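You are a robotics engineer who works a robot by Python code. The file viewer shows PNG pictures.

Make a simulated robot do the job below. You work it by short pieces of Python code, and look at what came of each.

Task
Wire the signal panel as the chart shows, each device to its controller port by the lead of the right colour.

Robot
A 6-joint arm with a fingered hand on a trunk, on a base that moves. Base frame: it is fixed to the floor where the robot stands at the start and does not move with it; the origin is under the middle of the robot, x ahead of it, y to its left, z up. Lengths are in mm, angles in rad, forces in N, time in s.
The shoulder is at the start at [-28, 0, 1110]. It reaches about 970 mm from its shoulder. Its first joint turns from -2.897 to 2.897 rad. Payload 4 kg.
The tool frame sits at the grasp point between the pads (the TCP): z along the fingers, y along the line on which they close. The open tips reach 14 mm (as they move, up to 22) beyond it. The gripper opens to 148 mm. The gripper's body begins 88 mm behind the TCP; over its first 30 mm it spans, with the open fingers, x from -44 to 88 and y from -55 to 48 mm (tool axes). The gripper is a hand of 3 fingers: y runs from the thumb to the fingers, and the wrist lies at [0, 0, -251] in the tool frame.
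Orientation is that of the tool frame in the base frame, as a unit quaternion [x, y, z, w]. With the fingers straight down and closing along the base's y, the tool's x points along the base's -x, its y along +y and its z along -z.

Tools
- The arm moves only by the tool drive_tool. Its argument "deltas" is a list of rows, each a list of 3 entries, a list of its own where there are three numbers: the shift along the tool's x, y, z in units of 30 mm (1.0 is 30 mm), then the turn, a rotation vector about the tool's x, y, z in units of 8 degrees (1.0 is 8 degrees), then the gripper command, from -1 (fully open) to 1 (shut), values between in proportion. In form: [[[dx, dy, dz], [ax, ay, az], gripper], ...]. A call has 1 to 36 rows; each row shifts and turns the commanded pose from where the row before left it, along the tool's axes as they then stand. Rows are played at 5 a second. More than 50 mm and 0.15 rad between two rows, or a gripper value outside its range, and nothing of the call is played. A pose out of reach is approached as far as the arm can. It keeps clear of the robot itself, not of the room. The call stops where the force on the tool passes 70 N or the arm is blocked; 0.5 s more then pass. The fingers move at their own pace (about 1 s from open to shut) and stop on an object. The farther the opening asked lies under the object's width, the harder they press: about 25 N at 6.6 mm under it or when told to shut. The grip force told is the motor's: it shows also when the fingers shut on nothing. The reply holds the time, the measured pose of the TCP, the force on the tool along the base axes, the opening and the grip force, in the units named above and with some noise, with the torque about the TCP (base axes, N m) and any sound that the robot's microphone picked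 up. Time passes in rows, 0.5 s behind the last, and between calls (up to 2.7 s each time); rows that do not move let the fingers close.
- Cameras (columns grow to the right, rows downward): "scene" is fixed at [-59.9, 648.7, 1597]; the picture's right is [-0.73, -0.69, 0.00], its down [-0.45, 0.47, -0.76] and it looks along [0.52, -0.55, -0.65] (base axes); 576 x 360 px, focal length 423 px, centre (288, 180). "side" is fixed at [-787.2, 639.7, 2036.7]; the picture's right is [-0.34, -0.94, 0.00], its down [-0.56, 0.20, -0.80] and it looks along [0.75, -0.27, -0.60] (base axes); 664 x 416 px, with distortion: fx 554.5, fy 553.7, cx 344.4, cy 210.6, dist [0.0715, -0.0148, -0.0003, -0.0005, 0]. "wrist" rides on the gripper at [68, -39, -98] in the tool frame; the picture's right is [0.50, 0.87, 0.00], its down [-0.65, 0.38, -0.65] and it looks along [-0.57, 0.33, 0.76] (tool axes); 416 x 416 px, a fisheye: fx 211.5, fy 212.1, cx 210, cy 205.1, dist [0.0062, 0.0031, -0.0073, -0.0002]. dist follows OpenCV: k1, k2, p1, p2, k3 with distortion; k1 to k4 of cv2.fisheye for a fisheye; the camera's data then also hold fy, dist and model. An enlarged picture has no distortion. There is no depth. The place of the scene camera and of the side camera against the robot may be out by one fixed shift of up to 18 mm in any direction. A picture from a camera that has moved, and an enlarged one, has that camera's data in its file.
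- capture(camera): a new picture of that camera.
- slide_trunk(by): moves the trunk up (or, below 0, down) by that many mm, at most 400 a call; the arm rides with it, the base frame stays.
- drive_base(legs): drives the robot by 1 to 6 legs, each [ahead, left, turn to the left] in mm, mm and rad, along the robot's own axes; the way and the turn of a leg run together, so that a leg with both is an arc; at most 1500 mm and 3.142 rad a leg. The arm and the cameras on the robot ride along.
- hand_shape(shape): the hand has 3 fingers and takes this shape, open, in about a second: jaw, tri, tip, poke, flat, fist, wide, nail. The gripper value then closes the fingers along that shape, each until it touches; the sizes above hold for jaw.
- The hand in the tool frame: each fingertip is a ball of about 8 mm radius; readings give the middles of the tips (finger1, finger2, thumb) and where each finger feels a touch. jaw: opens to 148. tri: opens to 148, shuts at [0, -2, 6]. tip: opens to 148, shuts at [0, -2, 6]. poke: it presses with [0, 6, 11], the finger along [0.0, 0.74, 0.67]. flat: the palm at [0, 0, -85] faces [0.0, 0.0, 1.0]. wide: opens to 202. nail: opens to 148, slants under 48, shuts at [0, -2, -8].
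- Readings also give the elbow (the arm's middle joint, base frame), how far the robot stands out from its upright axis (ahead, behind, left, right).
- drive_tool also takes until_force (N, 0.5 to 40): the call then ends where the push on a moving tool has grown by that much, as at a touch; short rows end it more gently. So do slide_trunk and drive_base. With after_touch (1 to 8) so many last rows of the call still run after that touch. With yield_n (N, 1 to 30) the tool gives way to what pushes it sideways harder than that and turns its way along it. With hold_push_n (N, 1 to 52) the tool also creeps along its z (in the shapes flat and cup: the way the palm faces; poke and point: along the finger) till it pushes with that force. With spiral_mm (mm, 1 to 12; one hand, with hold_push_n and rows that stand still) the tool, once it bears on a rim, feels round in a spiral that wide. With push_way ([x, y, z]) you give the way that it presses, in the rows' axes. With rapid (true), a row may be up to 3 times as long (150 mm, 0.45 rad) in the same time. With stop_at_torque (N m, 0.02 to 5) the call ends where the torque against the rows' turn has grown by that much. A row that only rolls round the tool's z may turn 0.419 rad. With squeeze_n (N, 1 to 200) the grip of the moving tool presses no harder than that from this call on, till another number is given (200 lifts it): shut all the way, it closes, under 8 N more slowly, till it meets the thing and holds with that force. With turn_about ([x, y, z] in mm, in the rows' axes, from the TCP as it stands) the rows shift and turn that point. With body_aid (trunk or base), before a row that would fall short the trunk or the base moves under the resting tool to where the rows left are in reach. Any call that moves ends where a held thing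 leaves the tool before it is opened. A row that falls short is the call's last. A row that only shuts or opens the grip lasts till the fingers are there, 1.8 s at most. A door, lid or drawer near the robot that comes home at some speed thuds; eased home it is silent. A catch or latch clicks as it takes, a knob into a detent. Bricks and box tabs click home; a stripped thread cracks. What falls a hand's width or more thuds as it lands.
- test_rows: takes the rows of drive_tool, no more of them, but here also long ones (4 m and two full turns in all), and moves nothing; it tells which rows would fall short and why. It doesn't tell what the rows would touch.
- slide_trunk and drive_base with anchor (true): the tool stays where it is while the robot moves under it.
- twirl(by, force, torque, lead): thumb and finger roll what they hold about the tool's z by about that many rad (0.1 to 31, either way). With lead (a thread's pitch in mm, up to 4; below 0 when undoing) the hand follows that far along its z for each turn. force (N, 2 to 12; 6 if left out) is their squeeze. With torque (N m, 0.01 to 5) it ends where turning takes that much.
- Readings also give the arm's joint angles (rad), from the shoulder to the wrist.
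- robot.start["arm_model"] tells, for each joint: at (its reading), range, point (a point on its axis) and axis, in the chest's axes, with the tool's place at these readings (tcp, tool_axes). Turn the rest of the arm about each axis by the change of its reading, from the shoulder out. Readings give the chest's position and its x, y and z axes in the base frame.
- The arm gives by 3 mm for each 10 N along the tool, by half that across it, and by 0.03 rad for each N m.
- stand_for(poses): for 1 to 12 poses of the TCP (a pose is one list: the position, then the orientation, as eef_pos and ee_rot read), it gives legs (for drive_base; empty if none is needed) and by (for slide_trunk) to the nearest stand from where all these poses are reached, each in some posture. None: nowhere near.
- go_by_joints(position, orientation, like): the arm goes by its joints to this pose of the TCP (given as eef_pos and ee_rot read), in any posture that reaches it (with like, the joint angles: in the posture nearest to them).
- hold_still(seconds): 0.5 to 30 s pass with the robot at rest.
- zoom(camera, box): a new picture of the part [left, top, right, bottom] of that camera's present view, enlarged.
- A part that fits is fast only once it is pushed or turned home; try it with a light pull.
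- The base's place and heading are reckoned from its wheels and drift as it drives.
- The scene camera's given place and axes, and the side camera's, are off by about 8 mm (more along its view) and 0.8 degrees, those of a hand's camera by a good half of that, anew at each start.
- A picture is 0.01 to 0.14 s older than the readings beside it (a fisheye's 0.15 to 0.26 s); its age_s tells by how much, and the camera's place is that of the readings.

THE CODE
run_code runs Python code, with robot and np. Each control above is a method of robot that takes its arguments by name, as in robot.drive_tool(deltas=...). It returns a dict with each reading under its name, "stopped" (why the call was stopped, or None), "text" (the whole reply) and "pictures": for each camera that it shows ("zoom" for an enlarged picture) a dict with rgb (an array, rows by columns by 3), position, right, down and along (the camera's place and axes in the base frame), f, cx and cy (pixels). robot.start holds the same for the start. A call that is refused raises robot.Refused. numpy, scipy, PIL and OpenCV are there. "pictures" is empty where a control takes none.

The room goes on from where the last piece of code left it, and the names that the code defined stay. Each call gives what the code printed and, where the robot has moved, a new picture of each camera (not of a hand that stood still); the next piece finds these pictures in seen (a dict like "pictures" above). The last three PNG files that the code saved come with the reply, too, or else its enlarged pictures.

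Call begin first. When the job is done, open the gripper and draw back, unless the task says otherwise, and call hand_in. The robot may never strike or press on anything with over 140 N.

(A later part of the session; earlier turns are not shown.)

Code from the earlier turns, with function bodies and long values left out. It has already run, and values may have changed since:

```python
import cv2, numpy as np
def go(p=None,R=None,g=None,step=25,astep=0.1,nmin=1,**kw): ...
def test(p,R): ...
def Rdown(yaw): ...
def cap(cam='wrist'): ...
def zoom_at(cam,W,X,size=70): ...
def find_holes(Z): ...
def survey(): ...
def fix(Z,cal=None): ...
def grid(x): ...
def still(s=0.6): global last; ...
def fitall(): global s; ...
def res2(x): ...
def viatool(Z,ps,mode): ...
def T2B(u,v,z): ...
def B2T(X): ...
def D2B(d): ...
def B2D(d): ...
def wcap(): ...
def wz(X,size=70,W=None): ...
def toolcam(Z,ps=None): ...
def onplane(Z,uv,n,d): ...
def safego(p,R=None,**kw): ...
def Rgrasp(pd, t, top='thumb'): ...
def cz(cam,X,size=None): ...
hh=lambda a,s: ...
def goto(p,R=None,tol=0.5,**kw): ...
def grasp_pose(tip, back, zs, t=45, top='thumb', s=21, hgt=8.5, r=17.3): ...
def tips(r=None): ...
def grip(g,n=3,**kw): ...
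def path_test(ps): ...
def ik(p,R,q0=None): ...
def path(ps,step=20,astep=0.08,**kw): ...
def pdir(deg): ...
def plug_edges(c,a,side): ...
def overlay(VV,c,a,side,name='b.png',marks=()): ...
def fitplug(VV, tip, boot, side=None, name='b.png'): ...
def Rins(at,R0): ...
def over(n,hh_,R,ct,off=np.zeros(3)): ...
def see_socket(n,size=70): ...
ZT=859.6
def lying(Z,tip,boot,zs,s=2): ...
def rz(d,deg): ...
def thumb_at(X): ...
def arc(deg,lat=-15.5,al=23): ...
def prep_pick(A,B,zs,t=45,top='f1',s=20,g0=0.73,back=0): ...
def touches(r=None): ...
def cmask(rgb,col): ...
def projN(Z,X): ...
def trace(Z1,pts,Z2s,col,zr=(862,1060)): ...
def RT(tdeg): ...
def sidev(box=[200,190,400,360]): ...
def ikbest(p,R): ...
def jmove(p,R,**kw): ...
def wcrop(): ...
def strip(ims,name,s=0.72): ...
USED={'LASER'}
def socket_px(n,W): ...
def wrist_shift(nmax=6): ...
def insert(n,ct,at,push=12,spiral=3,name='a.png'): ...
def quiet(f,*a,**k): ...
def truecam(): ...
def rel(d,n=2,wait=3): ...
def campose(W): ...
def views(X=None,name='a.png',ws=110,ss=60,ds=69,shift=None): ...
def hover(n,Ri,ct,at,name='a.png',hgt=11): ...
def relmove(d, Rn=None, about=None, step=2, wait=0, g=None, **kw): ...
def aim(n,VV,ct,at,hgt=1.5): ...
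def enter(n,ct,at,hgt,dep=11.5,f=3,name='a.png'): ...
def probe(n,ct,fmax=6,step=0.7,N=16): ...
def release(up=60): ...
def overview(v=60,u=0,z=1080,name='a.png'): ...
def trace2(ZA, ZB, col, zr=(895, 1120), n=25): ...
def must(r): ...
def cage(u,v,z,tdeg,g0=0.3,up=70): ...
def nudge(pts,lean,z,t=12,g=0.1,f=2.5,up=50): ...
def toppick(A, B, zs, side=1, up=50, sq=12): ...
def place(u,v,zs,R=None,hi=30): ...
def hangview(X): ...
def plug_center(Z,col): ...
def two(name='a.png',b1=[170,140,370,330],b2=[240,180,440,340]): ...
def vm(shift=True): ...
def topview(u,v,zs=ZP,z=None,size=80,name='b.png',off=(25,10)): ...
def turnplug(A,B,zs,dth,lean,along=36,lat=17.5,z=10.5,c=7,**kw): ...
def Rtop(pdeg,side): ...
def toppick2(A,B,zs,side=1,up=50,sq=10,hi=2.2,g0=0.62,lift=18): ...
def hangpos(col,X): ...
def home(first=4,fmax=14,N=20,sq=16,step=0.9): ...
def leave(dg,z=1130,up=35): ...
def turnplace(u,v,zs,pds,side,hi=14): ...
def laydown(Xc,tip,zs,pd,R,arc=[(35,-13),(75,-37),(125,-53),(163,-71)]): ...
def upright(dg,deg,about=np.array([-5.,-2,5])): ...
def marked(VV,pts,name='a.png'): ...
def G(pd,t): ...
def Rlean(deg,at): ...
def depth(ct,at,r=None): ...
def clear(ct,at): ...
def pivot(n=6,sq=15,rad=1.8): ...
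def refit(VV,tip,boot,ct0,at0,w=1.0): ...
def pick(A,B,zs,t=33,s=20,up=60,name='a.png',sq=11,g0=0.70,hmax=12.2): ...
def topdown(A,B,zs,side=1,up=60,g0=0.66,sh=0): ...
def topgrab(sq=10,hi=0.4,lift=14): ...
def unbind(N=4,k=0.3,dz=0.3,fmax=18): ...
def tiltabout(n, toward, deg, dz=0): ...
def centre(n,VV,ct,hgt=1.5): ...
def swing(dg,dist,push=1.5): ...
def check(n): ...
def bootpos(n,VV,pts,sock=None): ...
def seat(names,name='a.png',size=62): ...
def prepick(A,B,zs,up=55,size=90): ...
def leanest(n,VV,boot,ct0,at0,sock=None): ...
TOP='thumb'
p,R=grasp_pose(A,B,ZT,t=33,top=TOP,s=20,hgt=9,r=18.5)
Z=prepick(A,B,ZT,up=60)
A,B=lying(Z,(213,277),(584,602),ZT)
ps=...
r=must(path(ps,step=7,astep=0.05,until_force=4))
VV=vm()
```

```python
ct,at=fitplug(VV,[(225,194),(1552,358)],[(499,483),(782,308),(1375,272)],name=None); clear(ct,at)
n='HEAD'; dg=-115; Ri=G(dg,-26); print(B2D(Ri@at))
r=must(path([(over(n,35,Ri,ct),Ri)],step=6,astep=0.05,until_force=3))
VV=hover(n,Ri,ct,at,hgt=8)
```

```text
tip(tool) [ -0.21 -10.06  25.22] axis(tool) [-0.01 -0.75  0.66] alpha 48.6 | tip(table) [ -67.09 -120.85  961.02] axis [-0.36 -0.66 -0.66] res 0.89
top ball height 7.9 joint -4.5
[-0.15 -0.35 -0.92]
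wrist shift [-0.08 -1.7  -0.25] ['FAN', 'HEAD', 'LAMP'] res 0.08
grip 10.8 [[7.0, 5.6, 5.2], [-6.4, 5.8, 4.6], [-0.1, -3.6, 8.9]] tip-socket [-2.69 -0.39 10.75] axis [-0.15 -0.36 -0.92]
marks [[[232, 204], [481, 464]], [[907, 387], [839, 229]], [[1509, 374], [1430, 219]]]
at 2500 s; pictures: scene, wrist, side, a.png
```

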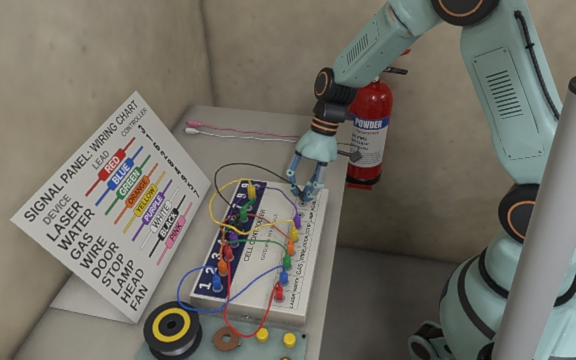

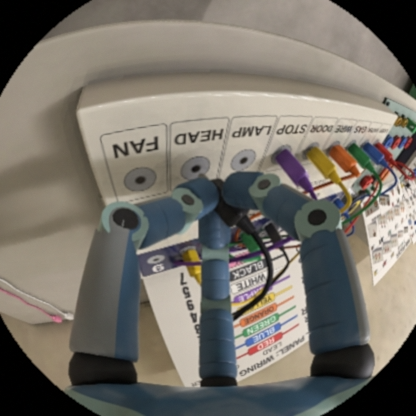

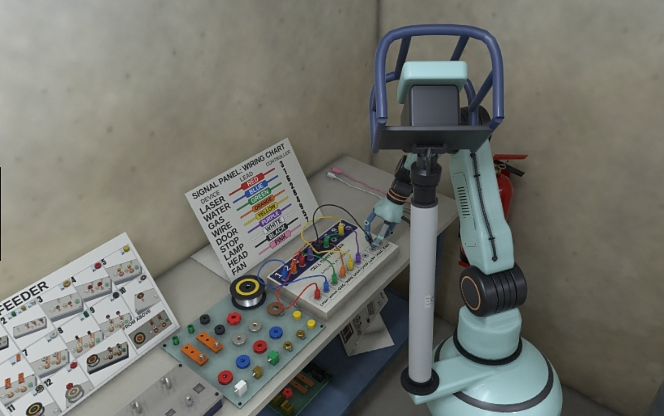

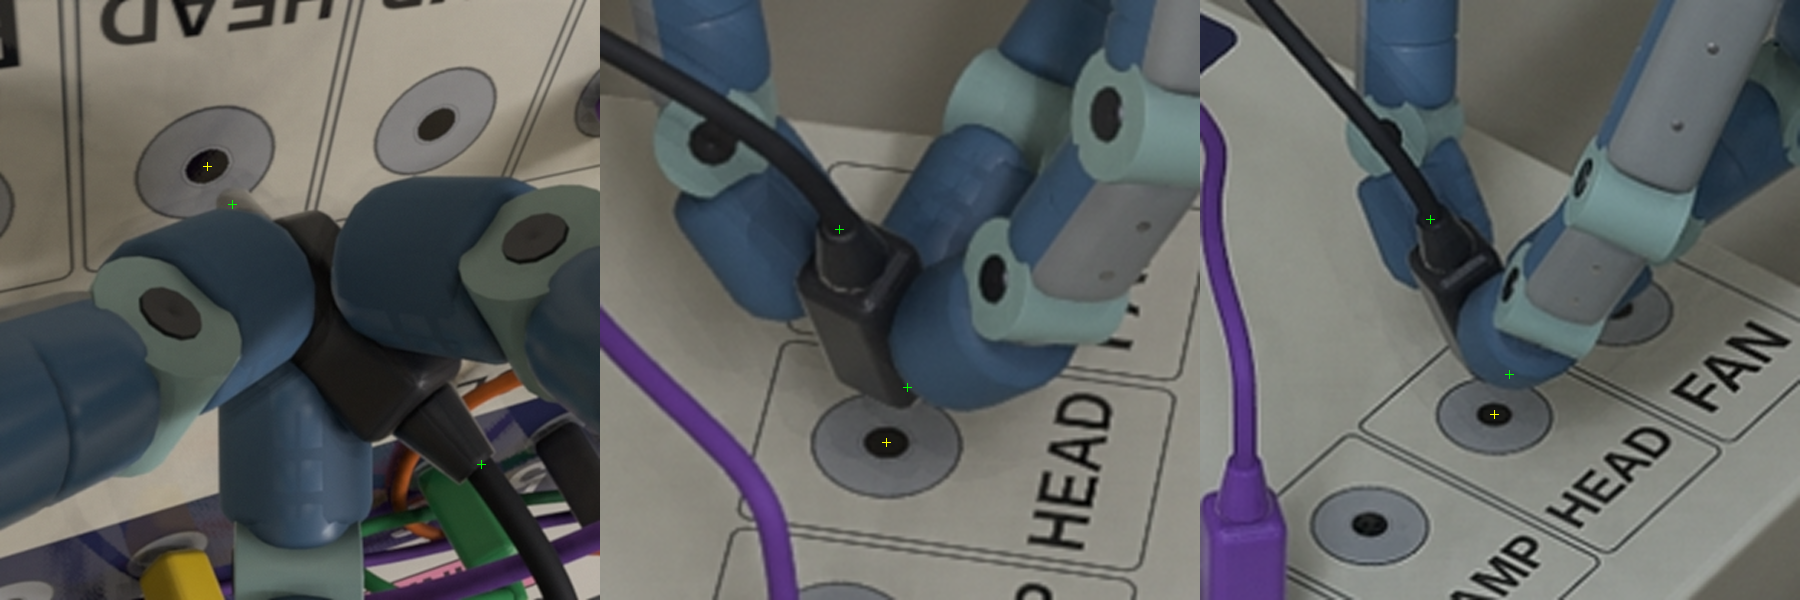

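```python
hg=centre(n,VV,ct)
VV=enter(n,ct,at,hg,dep=6,f=2.5,name='b.png')
swing(-113,10.5)
VV=check(n)
```

```text
wrist shift [ 0.16 -0.66 -0.13] ['FAN', 'HEAD', 'LAMP'] res 0.15
tip-socket [ 0.59 -0.59  4.2 ]
STOPPED: stopped in row 9: the force on the tool changed by as much as was asked; the commanded pose now lies on the row's line, as far along as the tool got
wrist shift [-0.31 -2.32  0.4 ] ['FAN', 'LAMP'] res 0.07
tip-socket [-0.25  0.35  0.41] force [0.28 0.16 0.66] None None 10.8 [[6.4, 6.1, 4.9], [-7.0, 5.4, 5.9], [-0.3, -2.7, 9.0]]
push [0.75 1.23 4.46]
0 [-1.1 -1.2 -2.1] [0.99 1.17 3.43] None 11.0
1 [-1.4 -4.3 -1.6] [0.77 1.65 3.54] None 10.6
2 [-1.8 -4.9 -1.4] [0.96 1.8  3.37] None 10.9
3 [-3.3 -5.9 -1.9] [1.46 2.21 3.01] None 11.0
4 [-3.8 -7.3 -0.9] [1.13 2.26 2.69] None 10.6
5 [-3.2 -9.6 -1. ] [0.62 1.63 2.43] None 11.0
6 [ -4.1 -10.5  -3.8] [0.61 1.45 2.89] None 10.7
wrist shift [-0.16 -2.01 -0.41] ['FAN'] res 0.01
at 2513 s; pictures: scene, wrist, side, b.png, a.png
```

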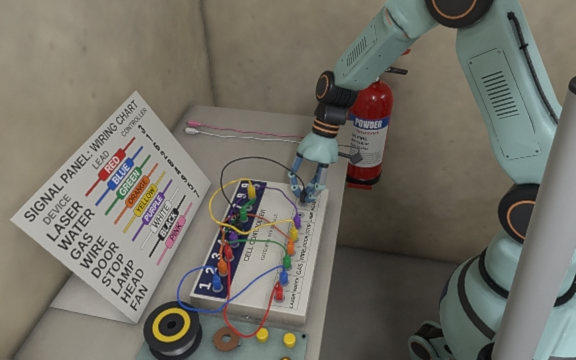

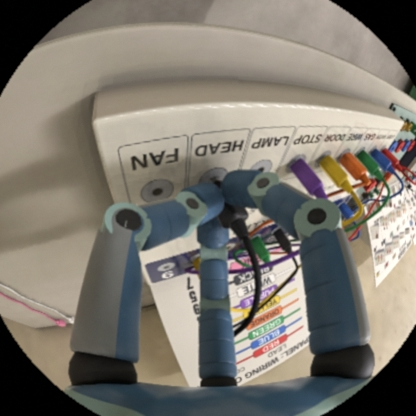

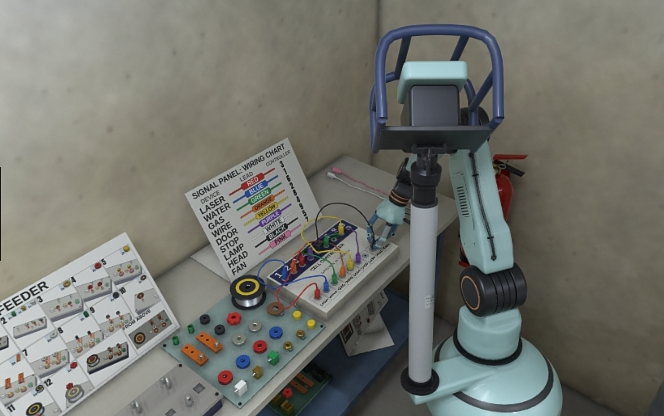

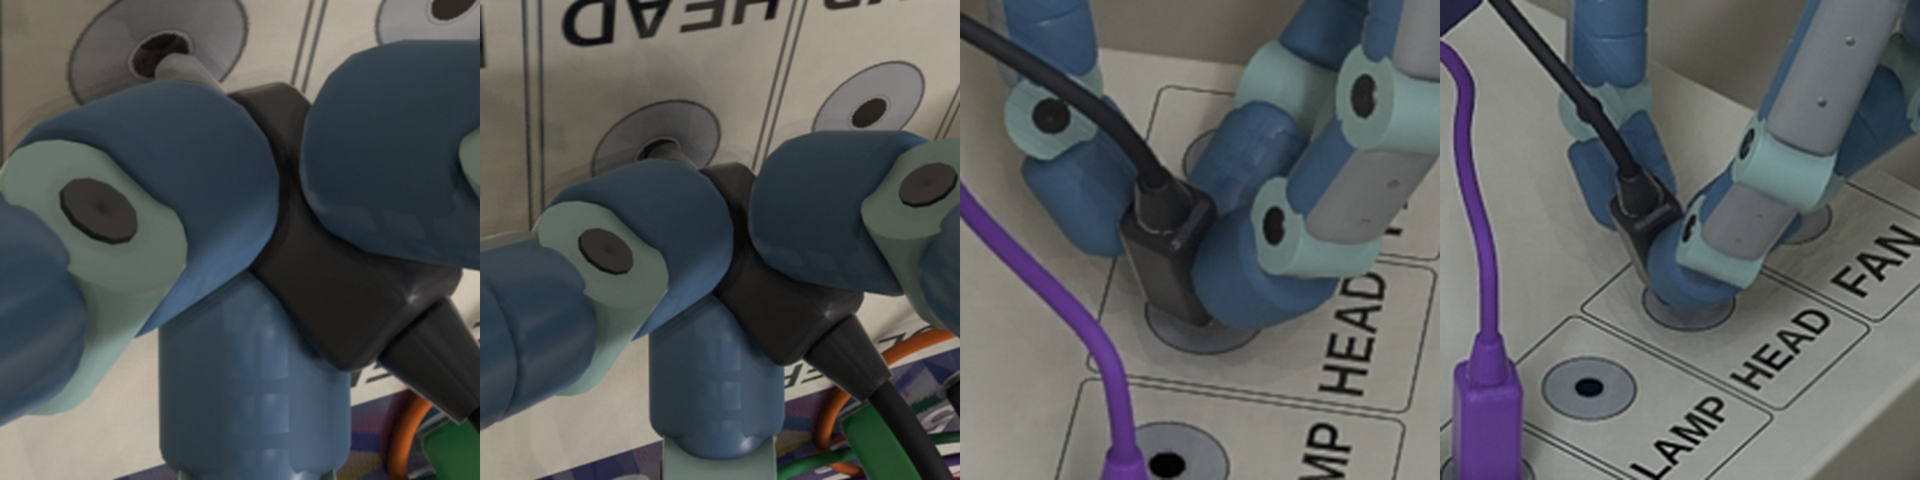

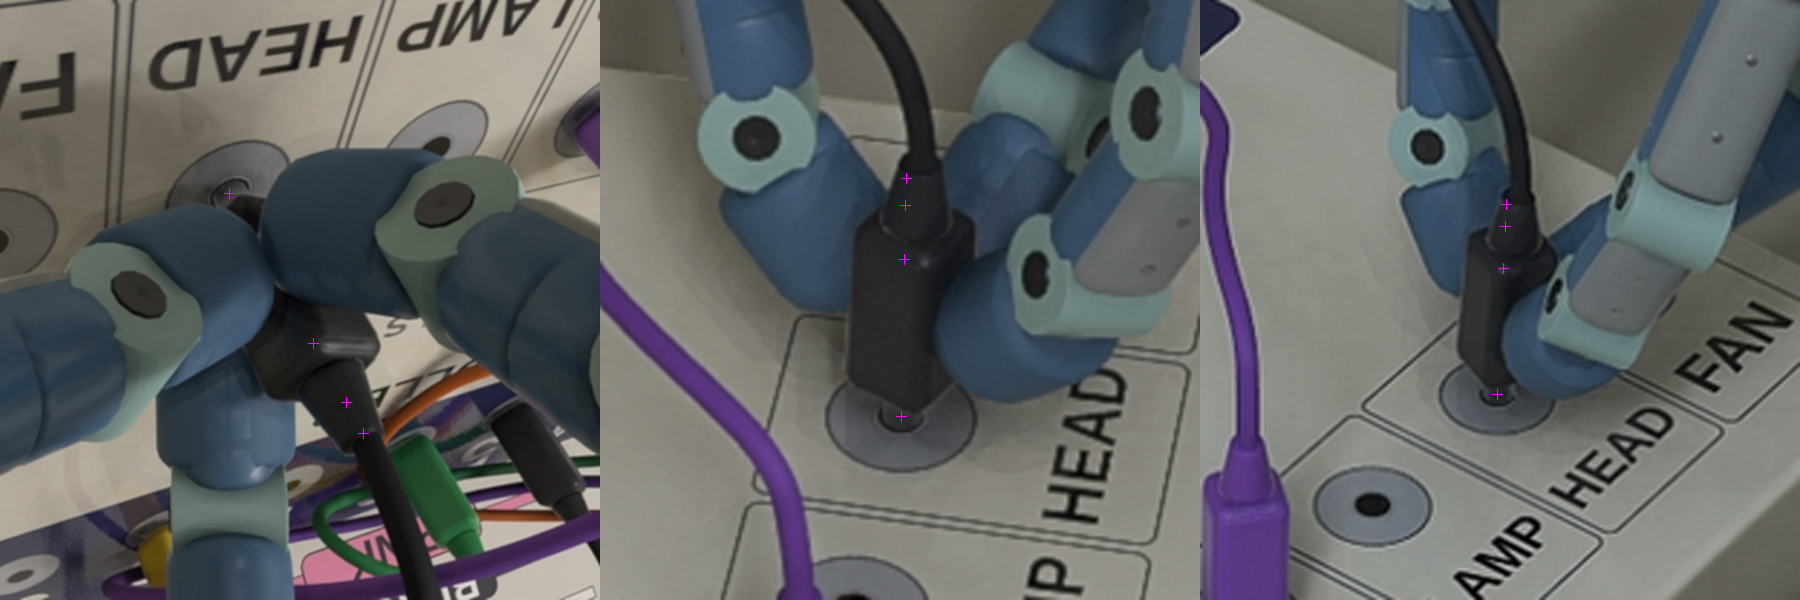

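```python
d=bootpos(n,VV,[(364,444),(921,164),(1517,197)])
tl=np.rad2deg(np.arctan2(np.hypot(d[0],d[1]),d[2]+2)); dd=np.rad2deg(np.arctan2(-d[1],-d[0]))
r=tiltabout(n,dd,tl+1.0)
VV=check(n)
```

```text
boot-socket [-1.61 -1.29 46.85] tilt 2.4 toward -141.0 [0.32, 0.21, 0.19]
tilt [ -64.6 -123.8  926.6] [0.73 1.43 3.32] None 10.8 [[7.3, 5.1, 5.3], [-6.5, 4.6, 4.7], [-0.1, 1.6, 3.9]]
wrist shift [-0.72 -1.84 -0.85] ['FAN'] res 0.01
at 2514 s; pictures: scene, wrist, side, a.png
```

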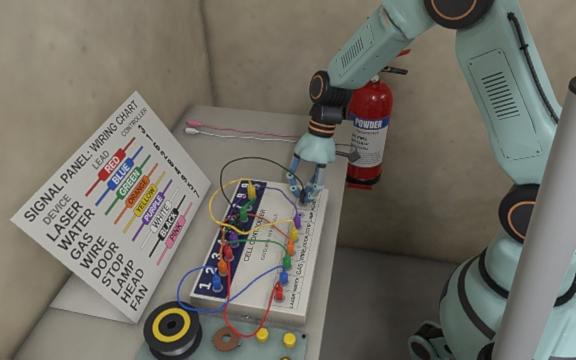

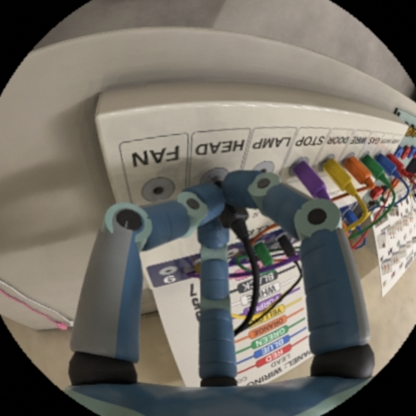

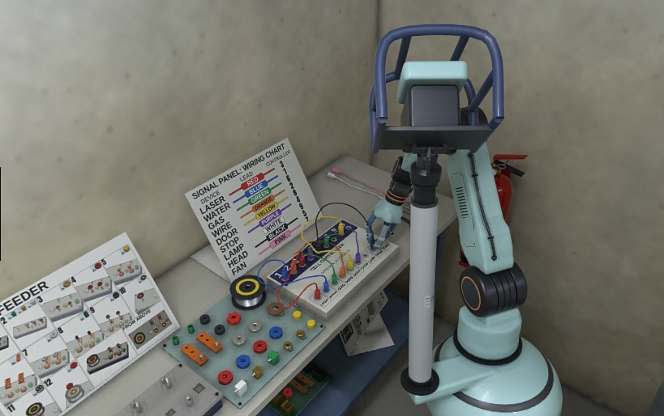

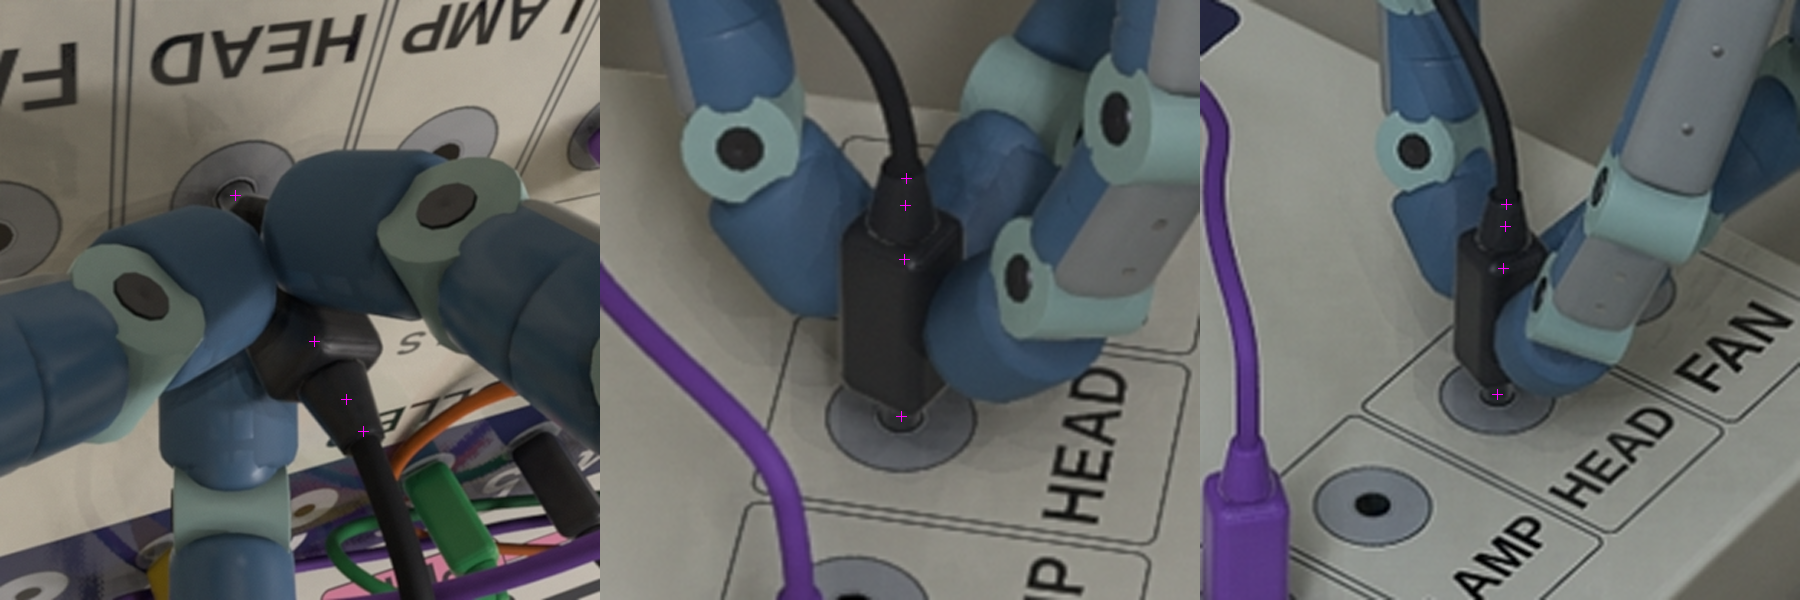

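```python
hd=home(first=4,sq=15,fmax=14)
VV=check(n)
```

```text
first -2.2 [0.19 0.63 7.42] None 14.5 [[7.2, 5.3, 4.9], [-6.8, 5.8, 5.3], [-0.2, 2.9, 4.0]]
0 -2.5 [0.09 0.96 8.42] None 15.2 [[7.4, 4.8, 5.3], [-7.2, 6.0, 4.5], [-0.9, 2.1, 4.0]]
1 -3.3 [0.13 0.5  9.63] None 15.1 [[6.5, 5.2, 4.9], [-6.7, 5.6, 5.2], [-0.1, 2.1, 3.7]]
2 -3.3 [0.58 0.02 9.32] None 14.9 [[7.0, 5.4, 4.9], [-7.4, 6.4, 5.0], [0.0, 3.3, 3.3]]
3 -3.8 [ 0.8  -0.34 11.04] None 14.6 [[7.3, 5.0, 4.1], [-7.3, 6.4, 4.9], [-0.3, 2.1, 4.1]]
4 -5.9 [0.68 0.51 9.21] None 15.2 [[6.9, 5.7, 4.5], [-7.2, 5.5, 4.7], [-0.6, 1.9, 4.3]]
5 -6.7 [0.75 0.34 8.55] snap 14.6 [[6.7, 4.8, 4.8], [-7.4, 6.7, 4.6], [0.1, 3.1, 4.4]]
wrist shift [0.23 0.16 0.28] ['FAN'] res 0.0
at 2520 s; pictures: scene, wrist, side, a.png
```

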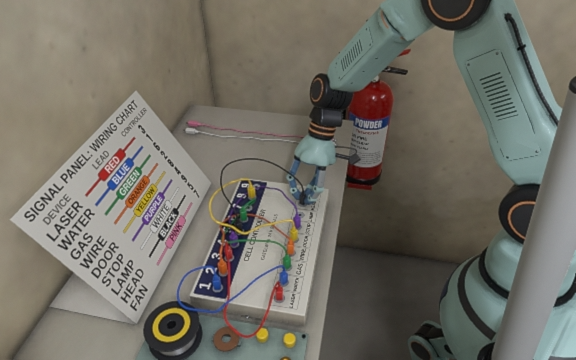

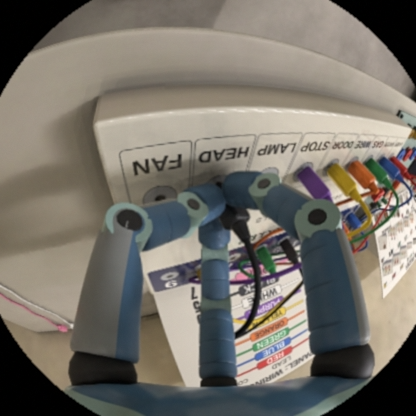

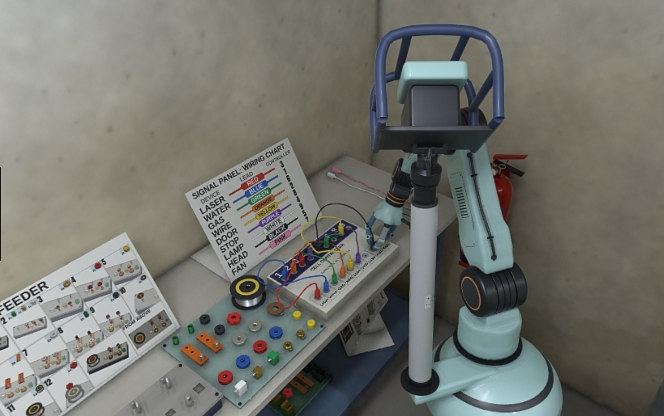

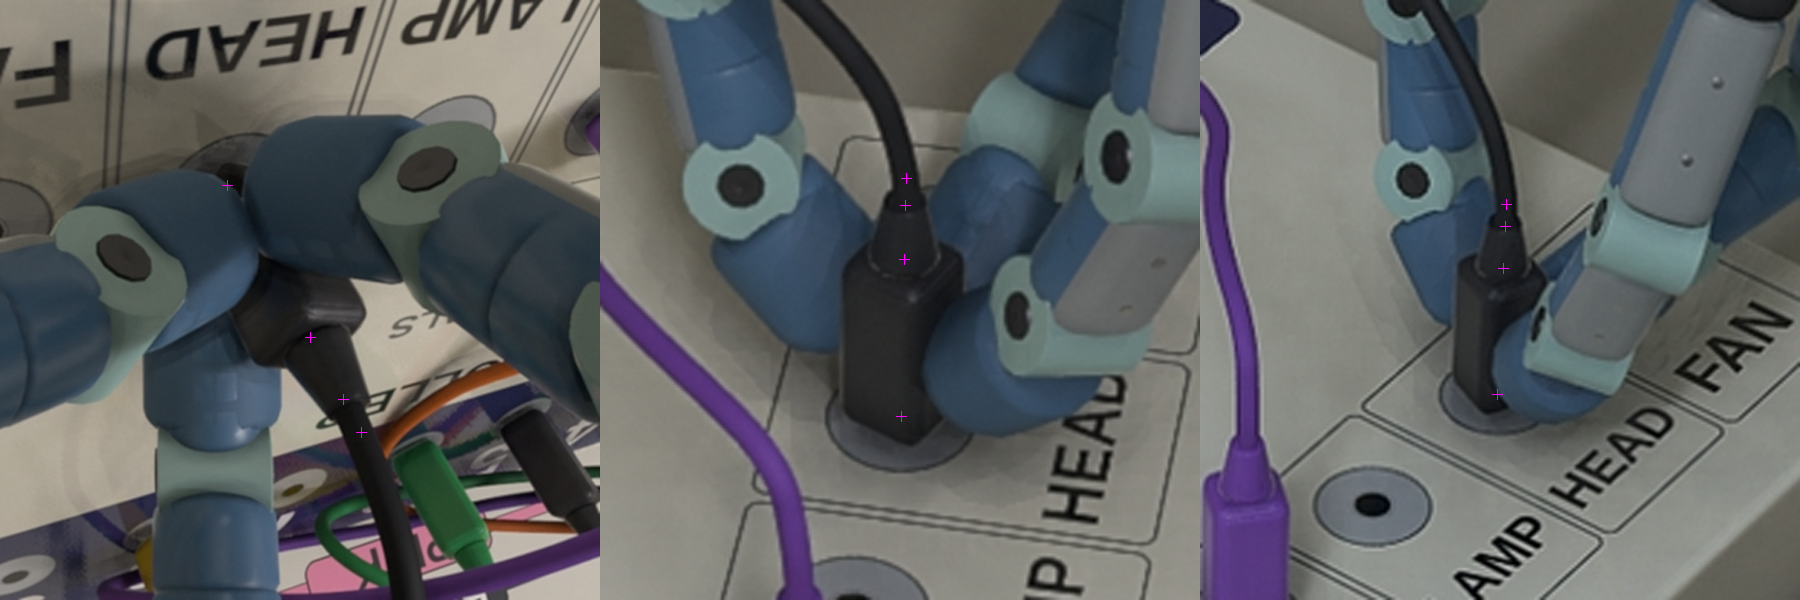

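```python
USED.add('HEAD'); r=leave(-115,z=1150)
Z,D=overview(v=-90,u=0,z=1150)
seat(['HEAD','5','4','6','8','DOOR'],'b.png')
```

```text
eased [0.65, 0.86, 3.61] None
0.0 [[16.0, 9.3, 5.2], [-15.9, 9.4, 6.5], [-0.5, -16.9, 5.7]] [None, None, [-5.5, -17.8, 13.7]] [-0.14, 0.29, 1.87] None
None None
None None
None None
at 2538 s; pictures: scene, wrist, side, a.png, b.png
```

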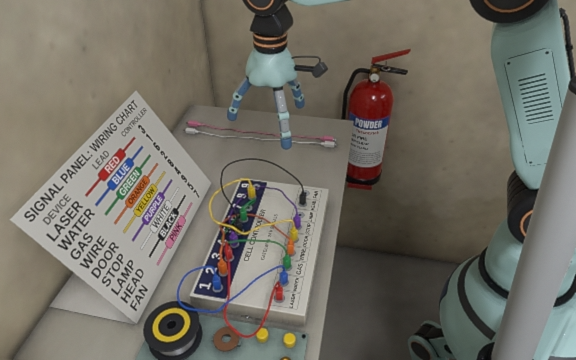

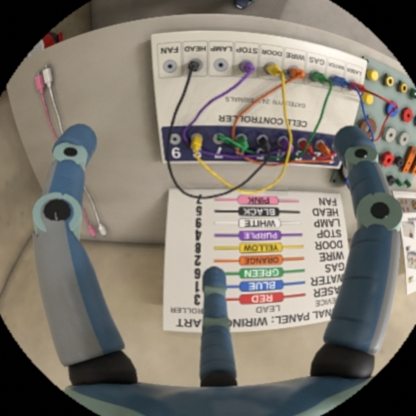

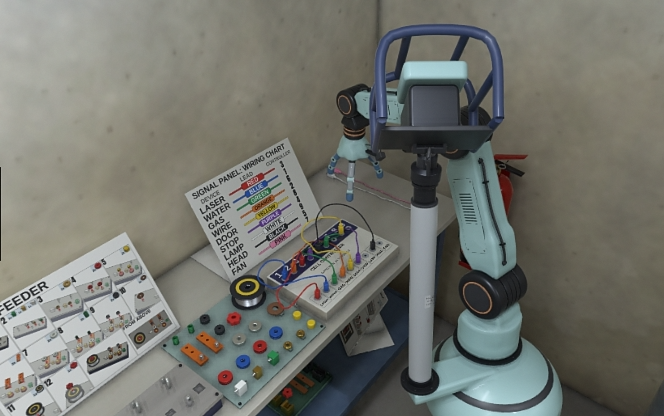

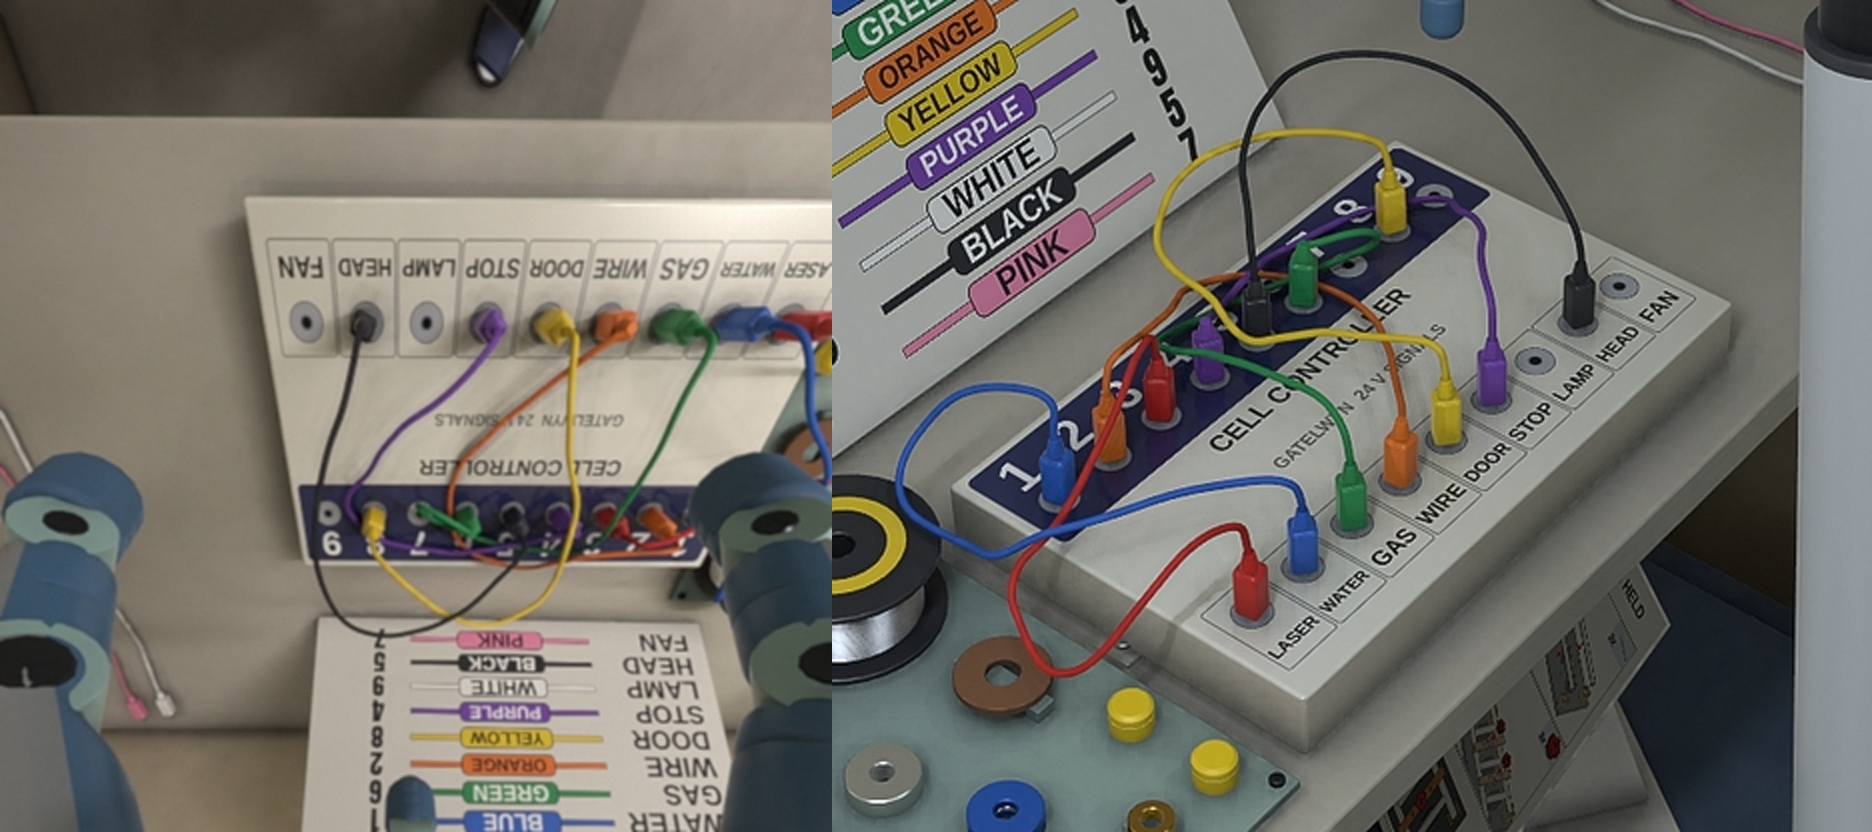

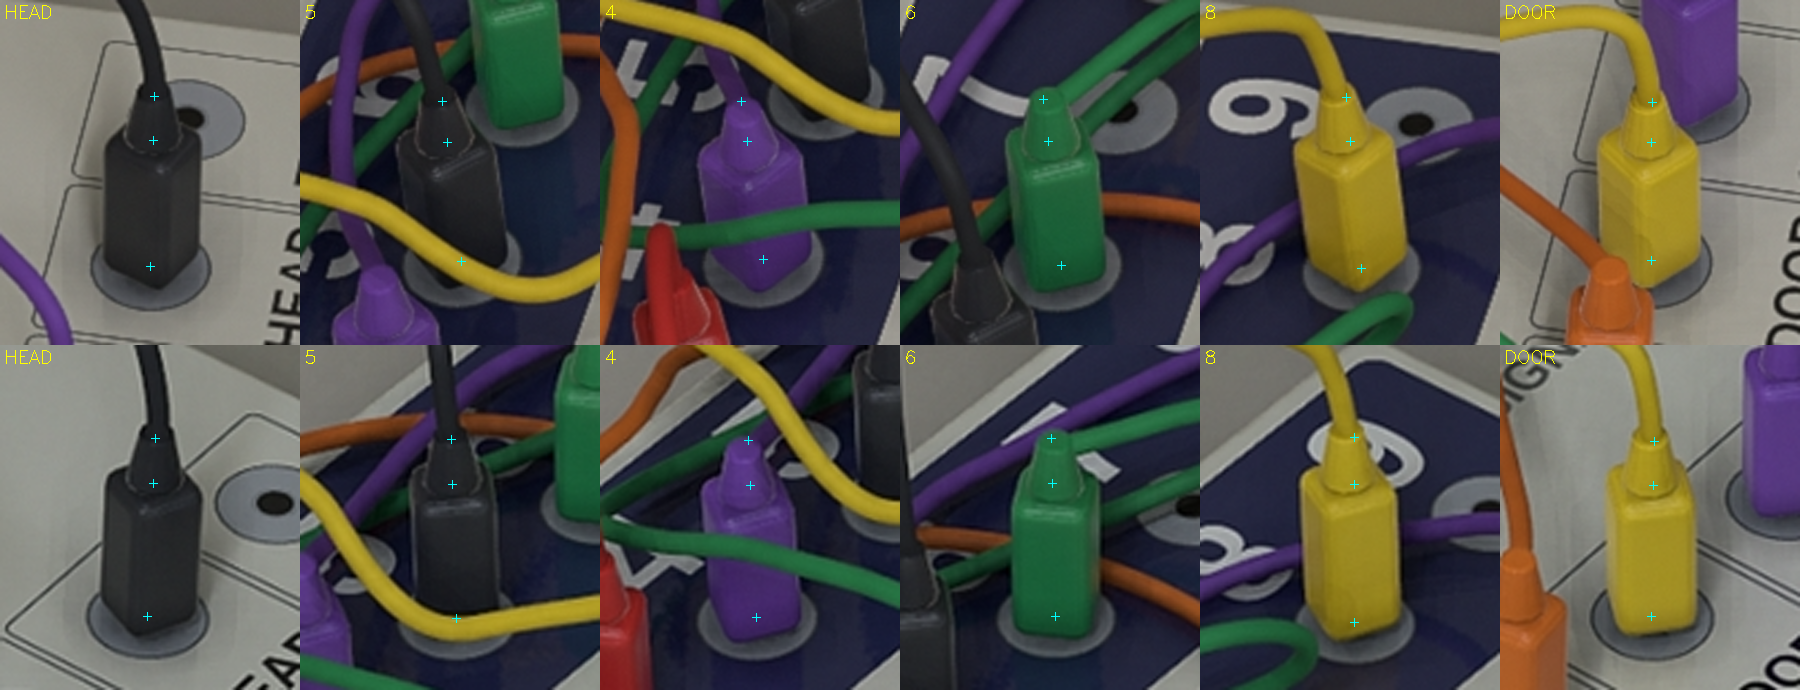

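```python
Z=topview(-90,-422,ZT,z=ZT+140,size=110,off=(35,25))
```

```text
at 2544 s; pictures: scene, wrist, side, b.png
```

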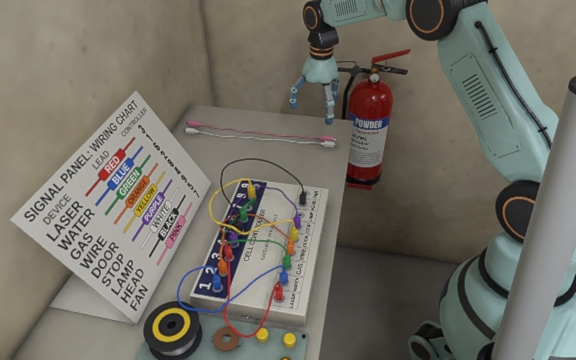

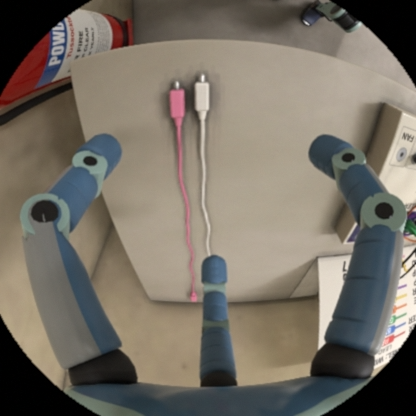

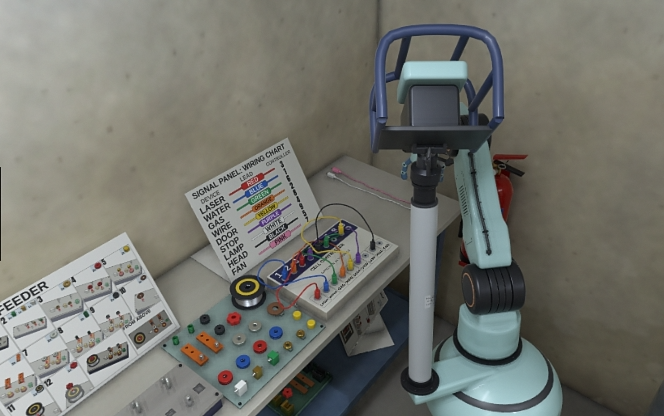

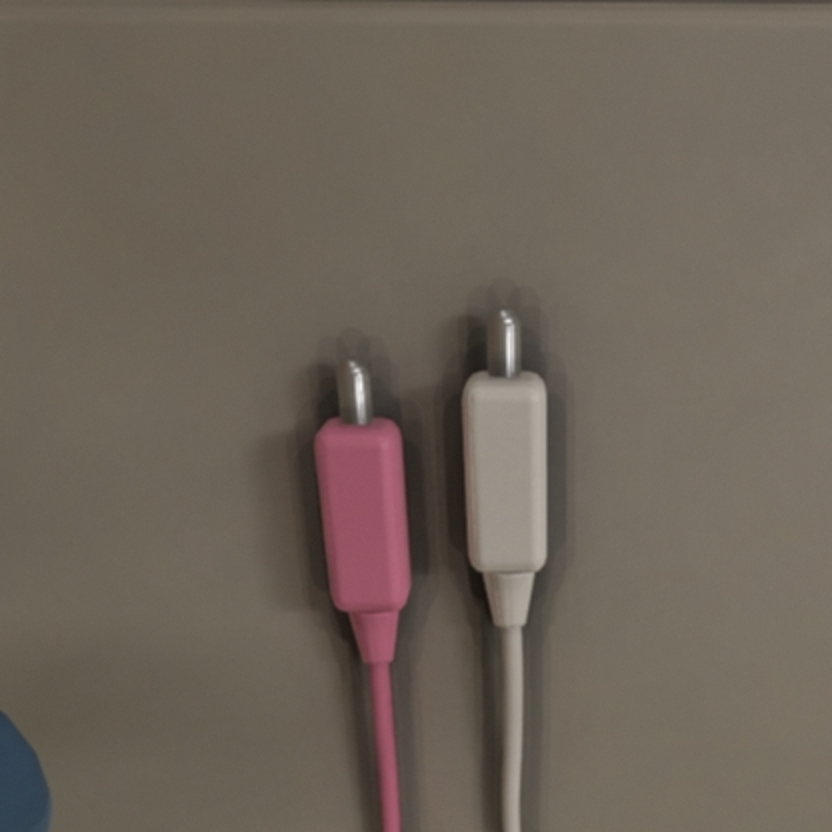

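```python
Ab,Bb=lying(Z,(352,359),(379,661),ZT)
A,B=lying(Z,(504,309),(512,626),ZT)
c=B2T((A+B)/2); cb=B2T((Ab+Bb)/2); print(c,cb)
v0=(c[1]+cb[1])/2+0.8
a=nudge([(c[0]+4,v0),(c[0]+4,v0+22),(c[0]+5,v0+45)],90,ZT+16.0,f=2.0)
Z=topview(-90,-375,ZT,size=90,off=(25,10))
```

```text
tip [-110.99 -435.71  866.4 ] boot [ -61.59 -435.9   866.4 ] len 49.4 dir 179.8
tip [-117.96 -410.26  866.4 ] boot [ -68.34 -409.81  866.4 ] len 49.6 dir -179.5
[ -93.15 -410.03  866.4 ] [ -86.29 -435.8   866.4 ]
(array([ 0.25,  0.71,  0.  ,  1.42, -0.16,  0.72,  0.87]), np.float64(0.0))
[ -88.17 -423.06  876.66] []
[ -87.4  -377.95  874.52] [] [0.0, 0.3, 0.1]
at 2570 s; pictures: scene, wrist, side, b.png
```

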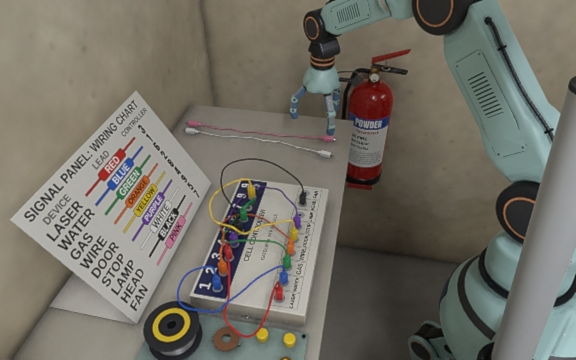

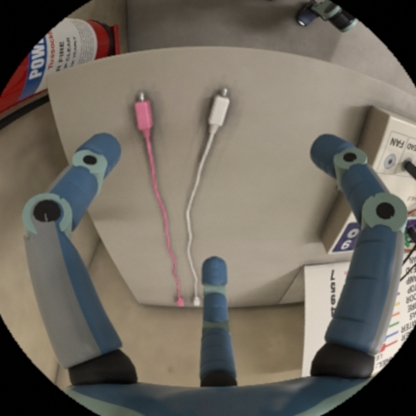

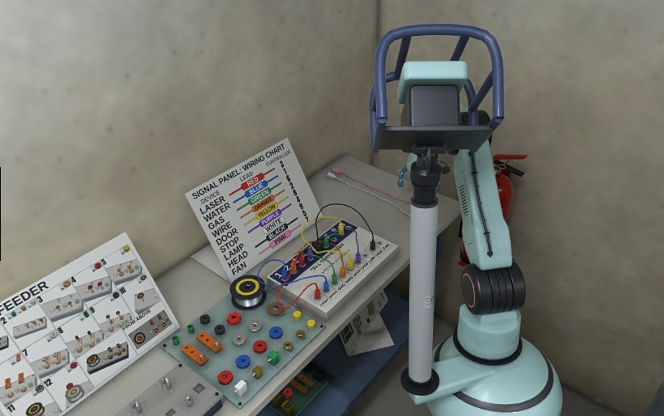

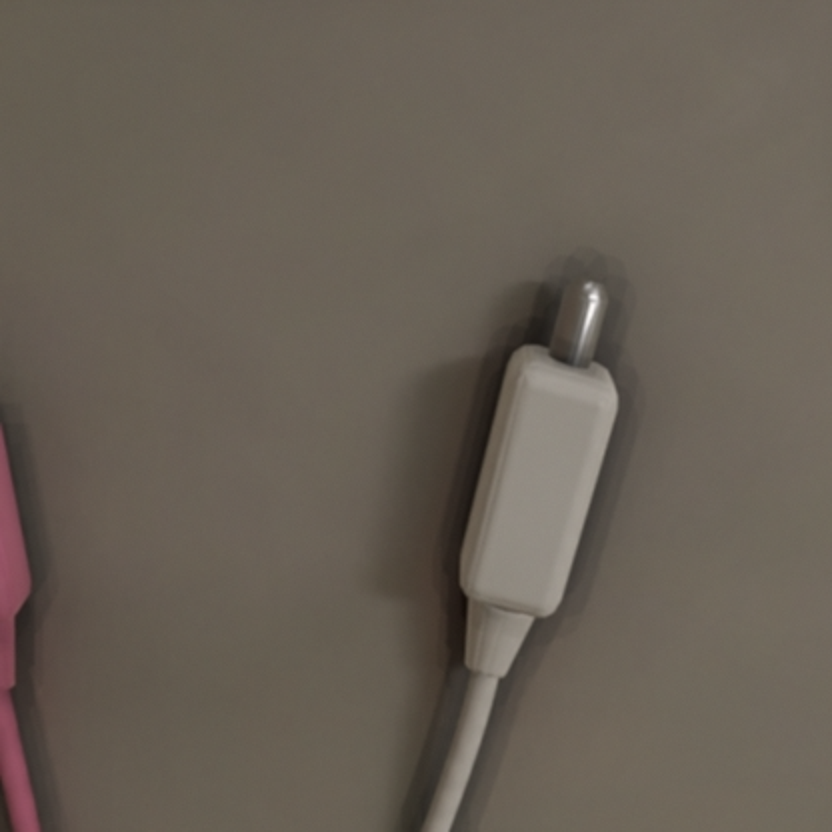

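```python
A,B=lying(Z,(590,280),(484,674),ZT)
TOP='f1'
pick(A,B,ZT,t=33,s=20.5,sq=11,up=60)
```

```text
tip [-112.04 -354.36  866.4 ] boot [ -63.57 -366.65  866.4 ] len 50.0 dir 165.8
ik [ 0.09  1.04  0.    0.87 -0.21  1.62 -2.46] 0.0
STOPPED: stopped in row 11: the force on the tool changed by as much as was asked; the commanded pose now lies on the row's line, as far along as the tool got
down [26.54 11.86 10.94] [None, None, array([ -85.2, -375.3,  860.5])] [0.0, -0.1, 1.6]
pinch 3.5 [np.float64(14.2), np.float64(11.1), np.float64(11.4)]
held 8.1 [[9.0, 6.0, 5.6], [-13.0, 9.3, 4.8], [0.2, -13.1, 5.7]] [[6.9, 6.9, 14.8], [-9.9, 4.1, 4.4], [-2.3, -8.5, 4.7]]
at 2585 s; pictures: scene, wrist, side, a.png
```

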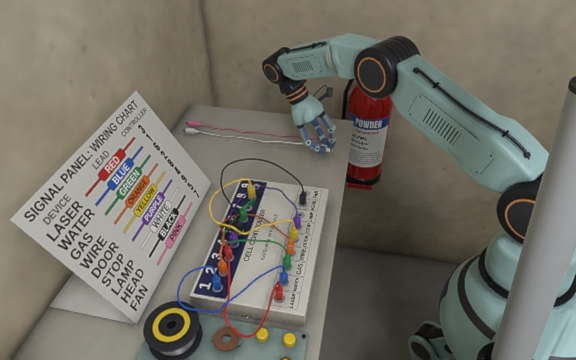

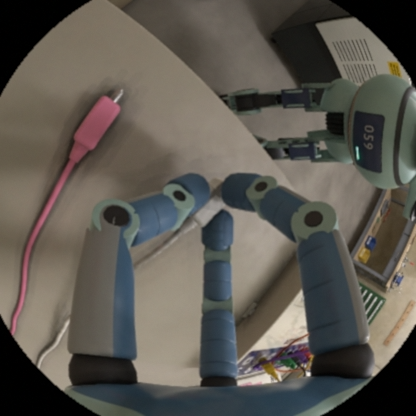

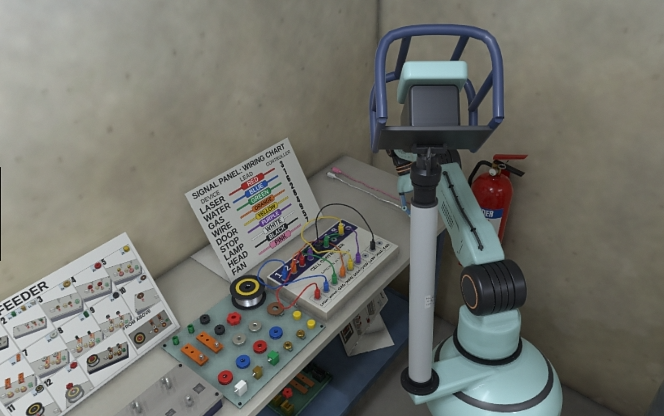

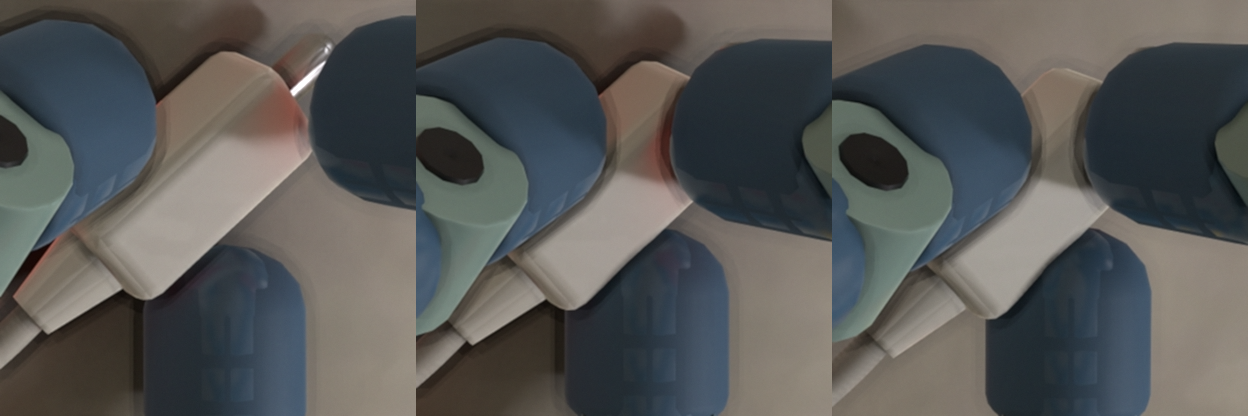

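```python
r=grip(1.0,5,squeeze_n=11)
ps=[(T2B(-65,-350,950),G(167,18)),(T2B(-30,-330,1080),G(160,0)),(T2B(5,-310,1190),G(150,-13)),(T2B(42,-300,1222),G(142,-19)),(T2B(50,-300,1248),G(133,-22)),(T2B(40,-303,1272),G(125,-23))]
print(path_test(ps))
r=must(path(ps[:3],step=10,astep=0.06)); print(r['grasp_force'],r.get('touch'),r.get('heard'),r['wrist_force'])
r=must(path(ps[3:],step=5,astep=0.05)); print(r['grasp_force'],r.get('touch'),r.get('heard'),r['wrist_force'])
still(15)
X=T2B(78,-360,905); o=hangview(X)
```

```text
1.0 w 13.1 F 7.6 tips [[9.0, 6.0, 5.6], [-13.0, 9.3, 4.8], [0.2, -13.1, 5.7]] touch [[8.2, 5.7, 13.6], [-9.9, 3.8, 4.5], [-3.1, -8.0, 5.5]] wf [0.12, 0.0, -0.23]
every row is in reach
fingertips at the last pose, as now bent (base frame): [[591.0, 14.0, 1263.0], [612.0, 21.0, 1272.0], [602.0, -3.0, 1271.0]]
10.6 [[7.2, 5.2, 14.0], [-9.8, 3.8, 4.9], [-2.9, -7.5, 4.7]] None [1.2, 0.1, -0.7]
10.5 [[7.6, 5.4, 13.9], [-10.0, 4.0, 4.8], [-3.1, -8.7, 4.9]] None [0.8, 0.3, 0.1]
at 2613 s; pictures: scene, wrist, side, a.png
```

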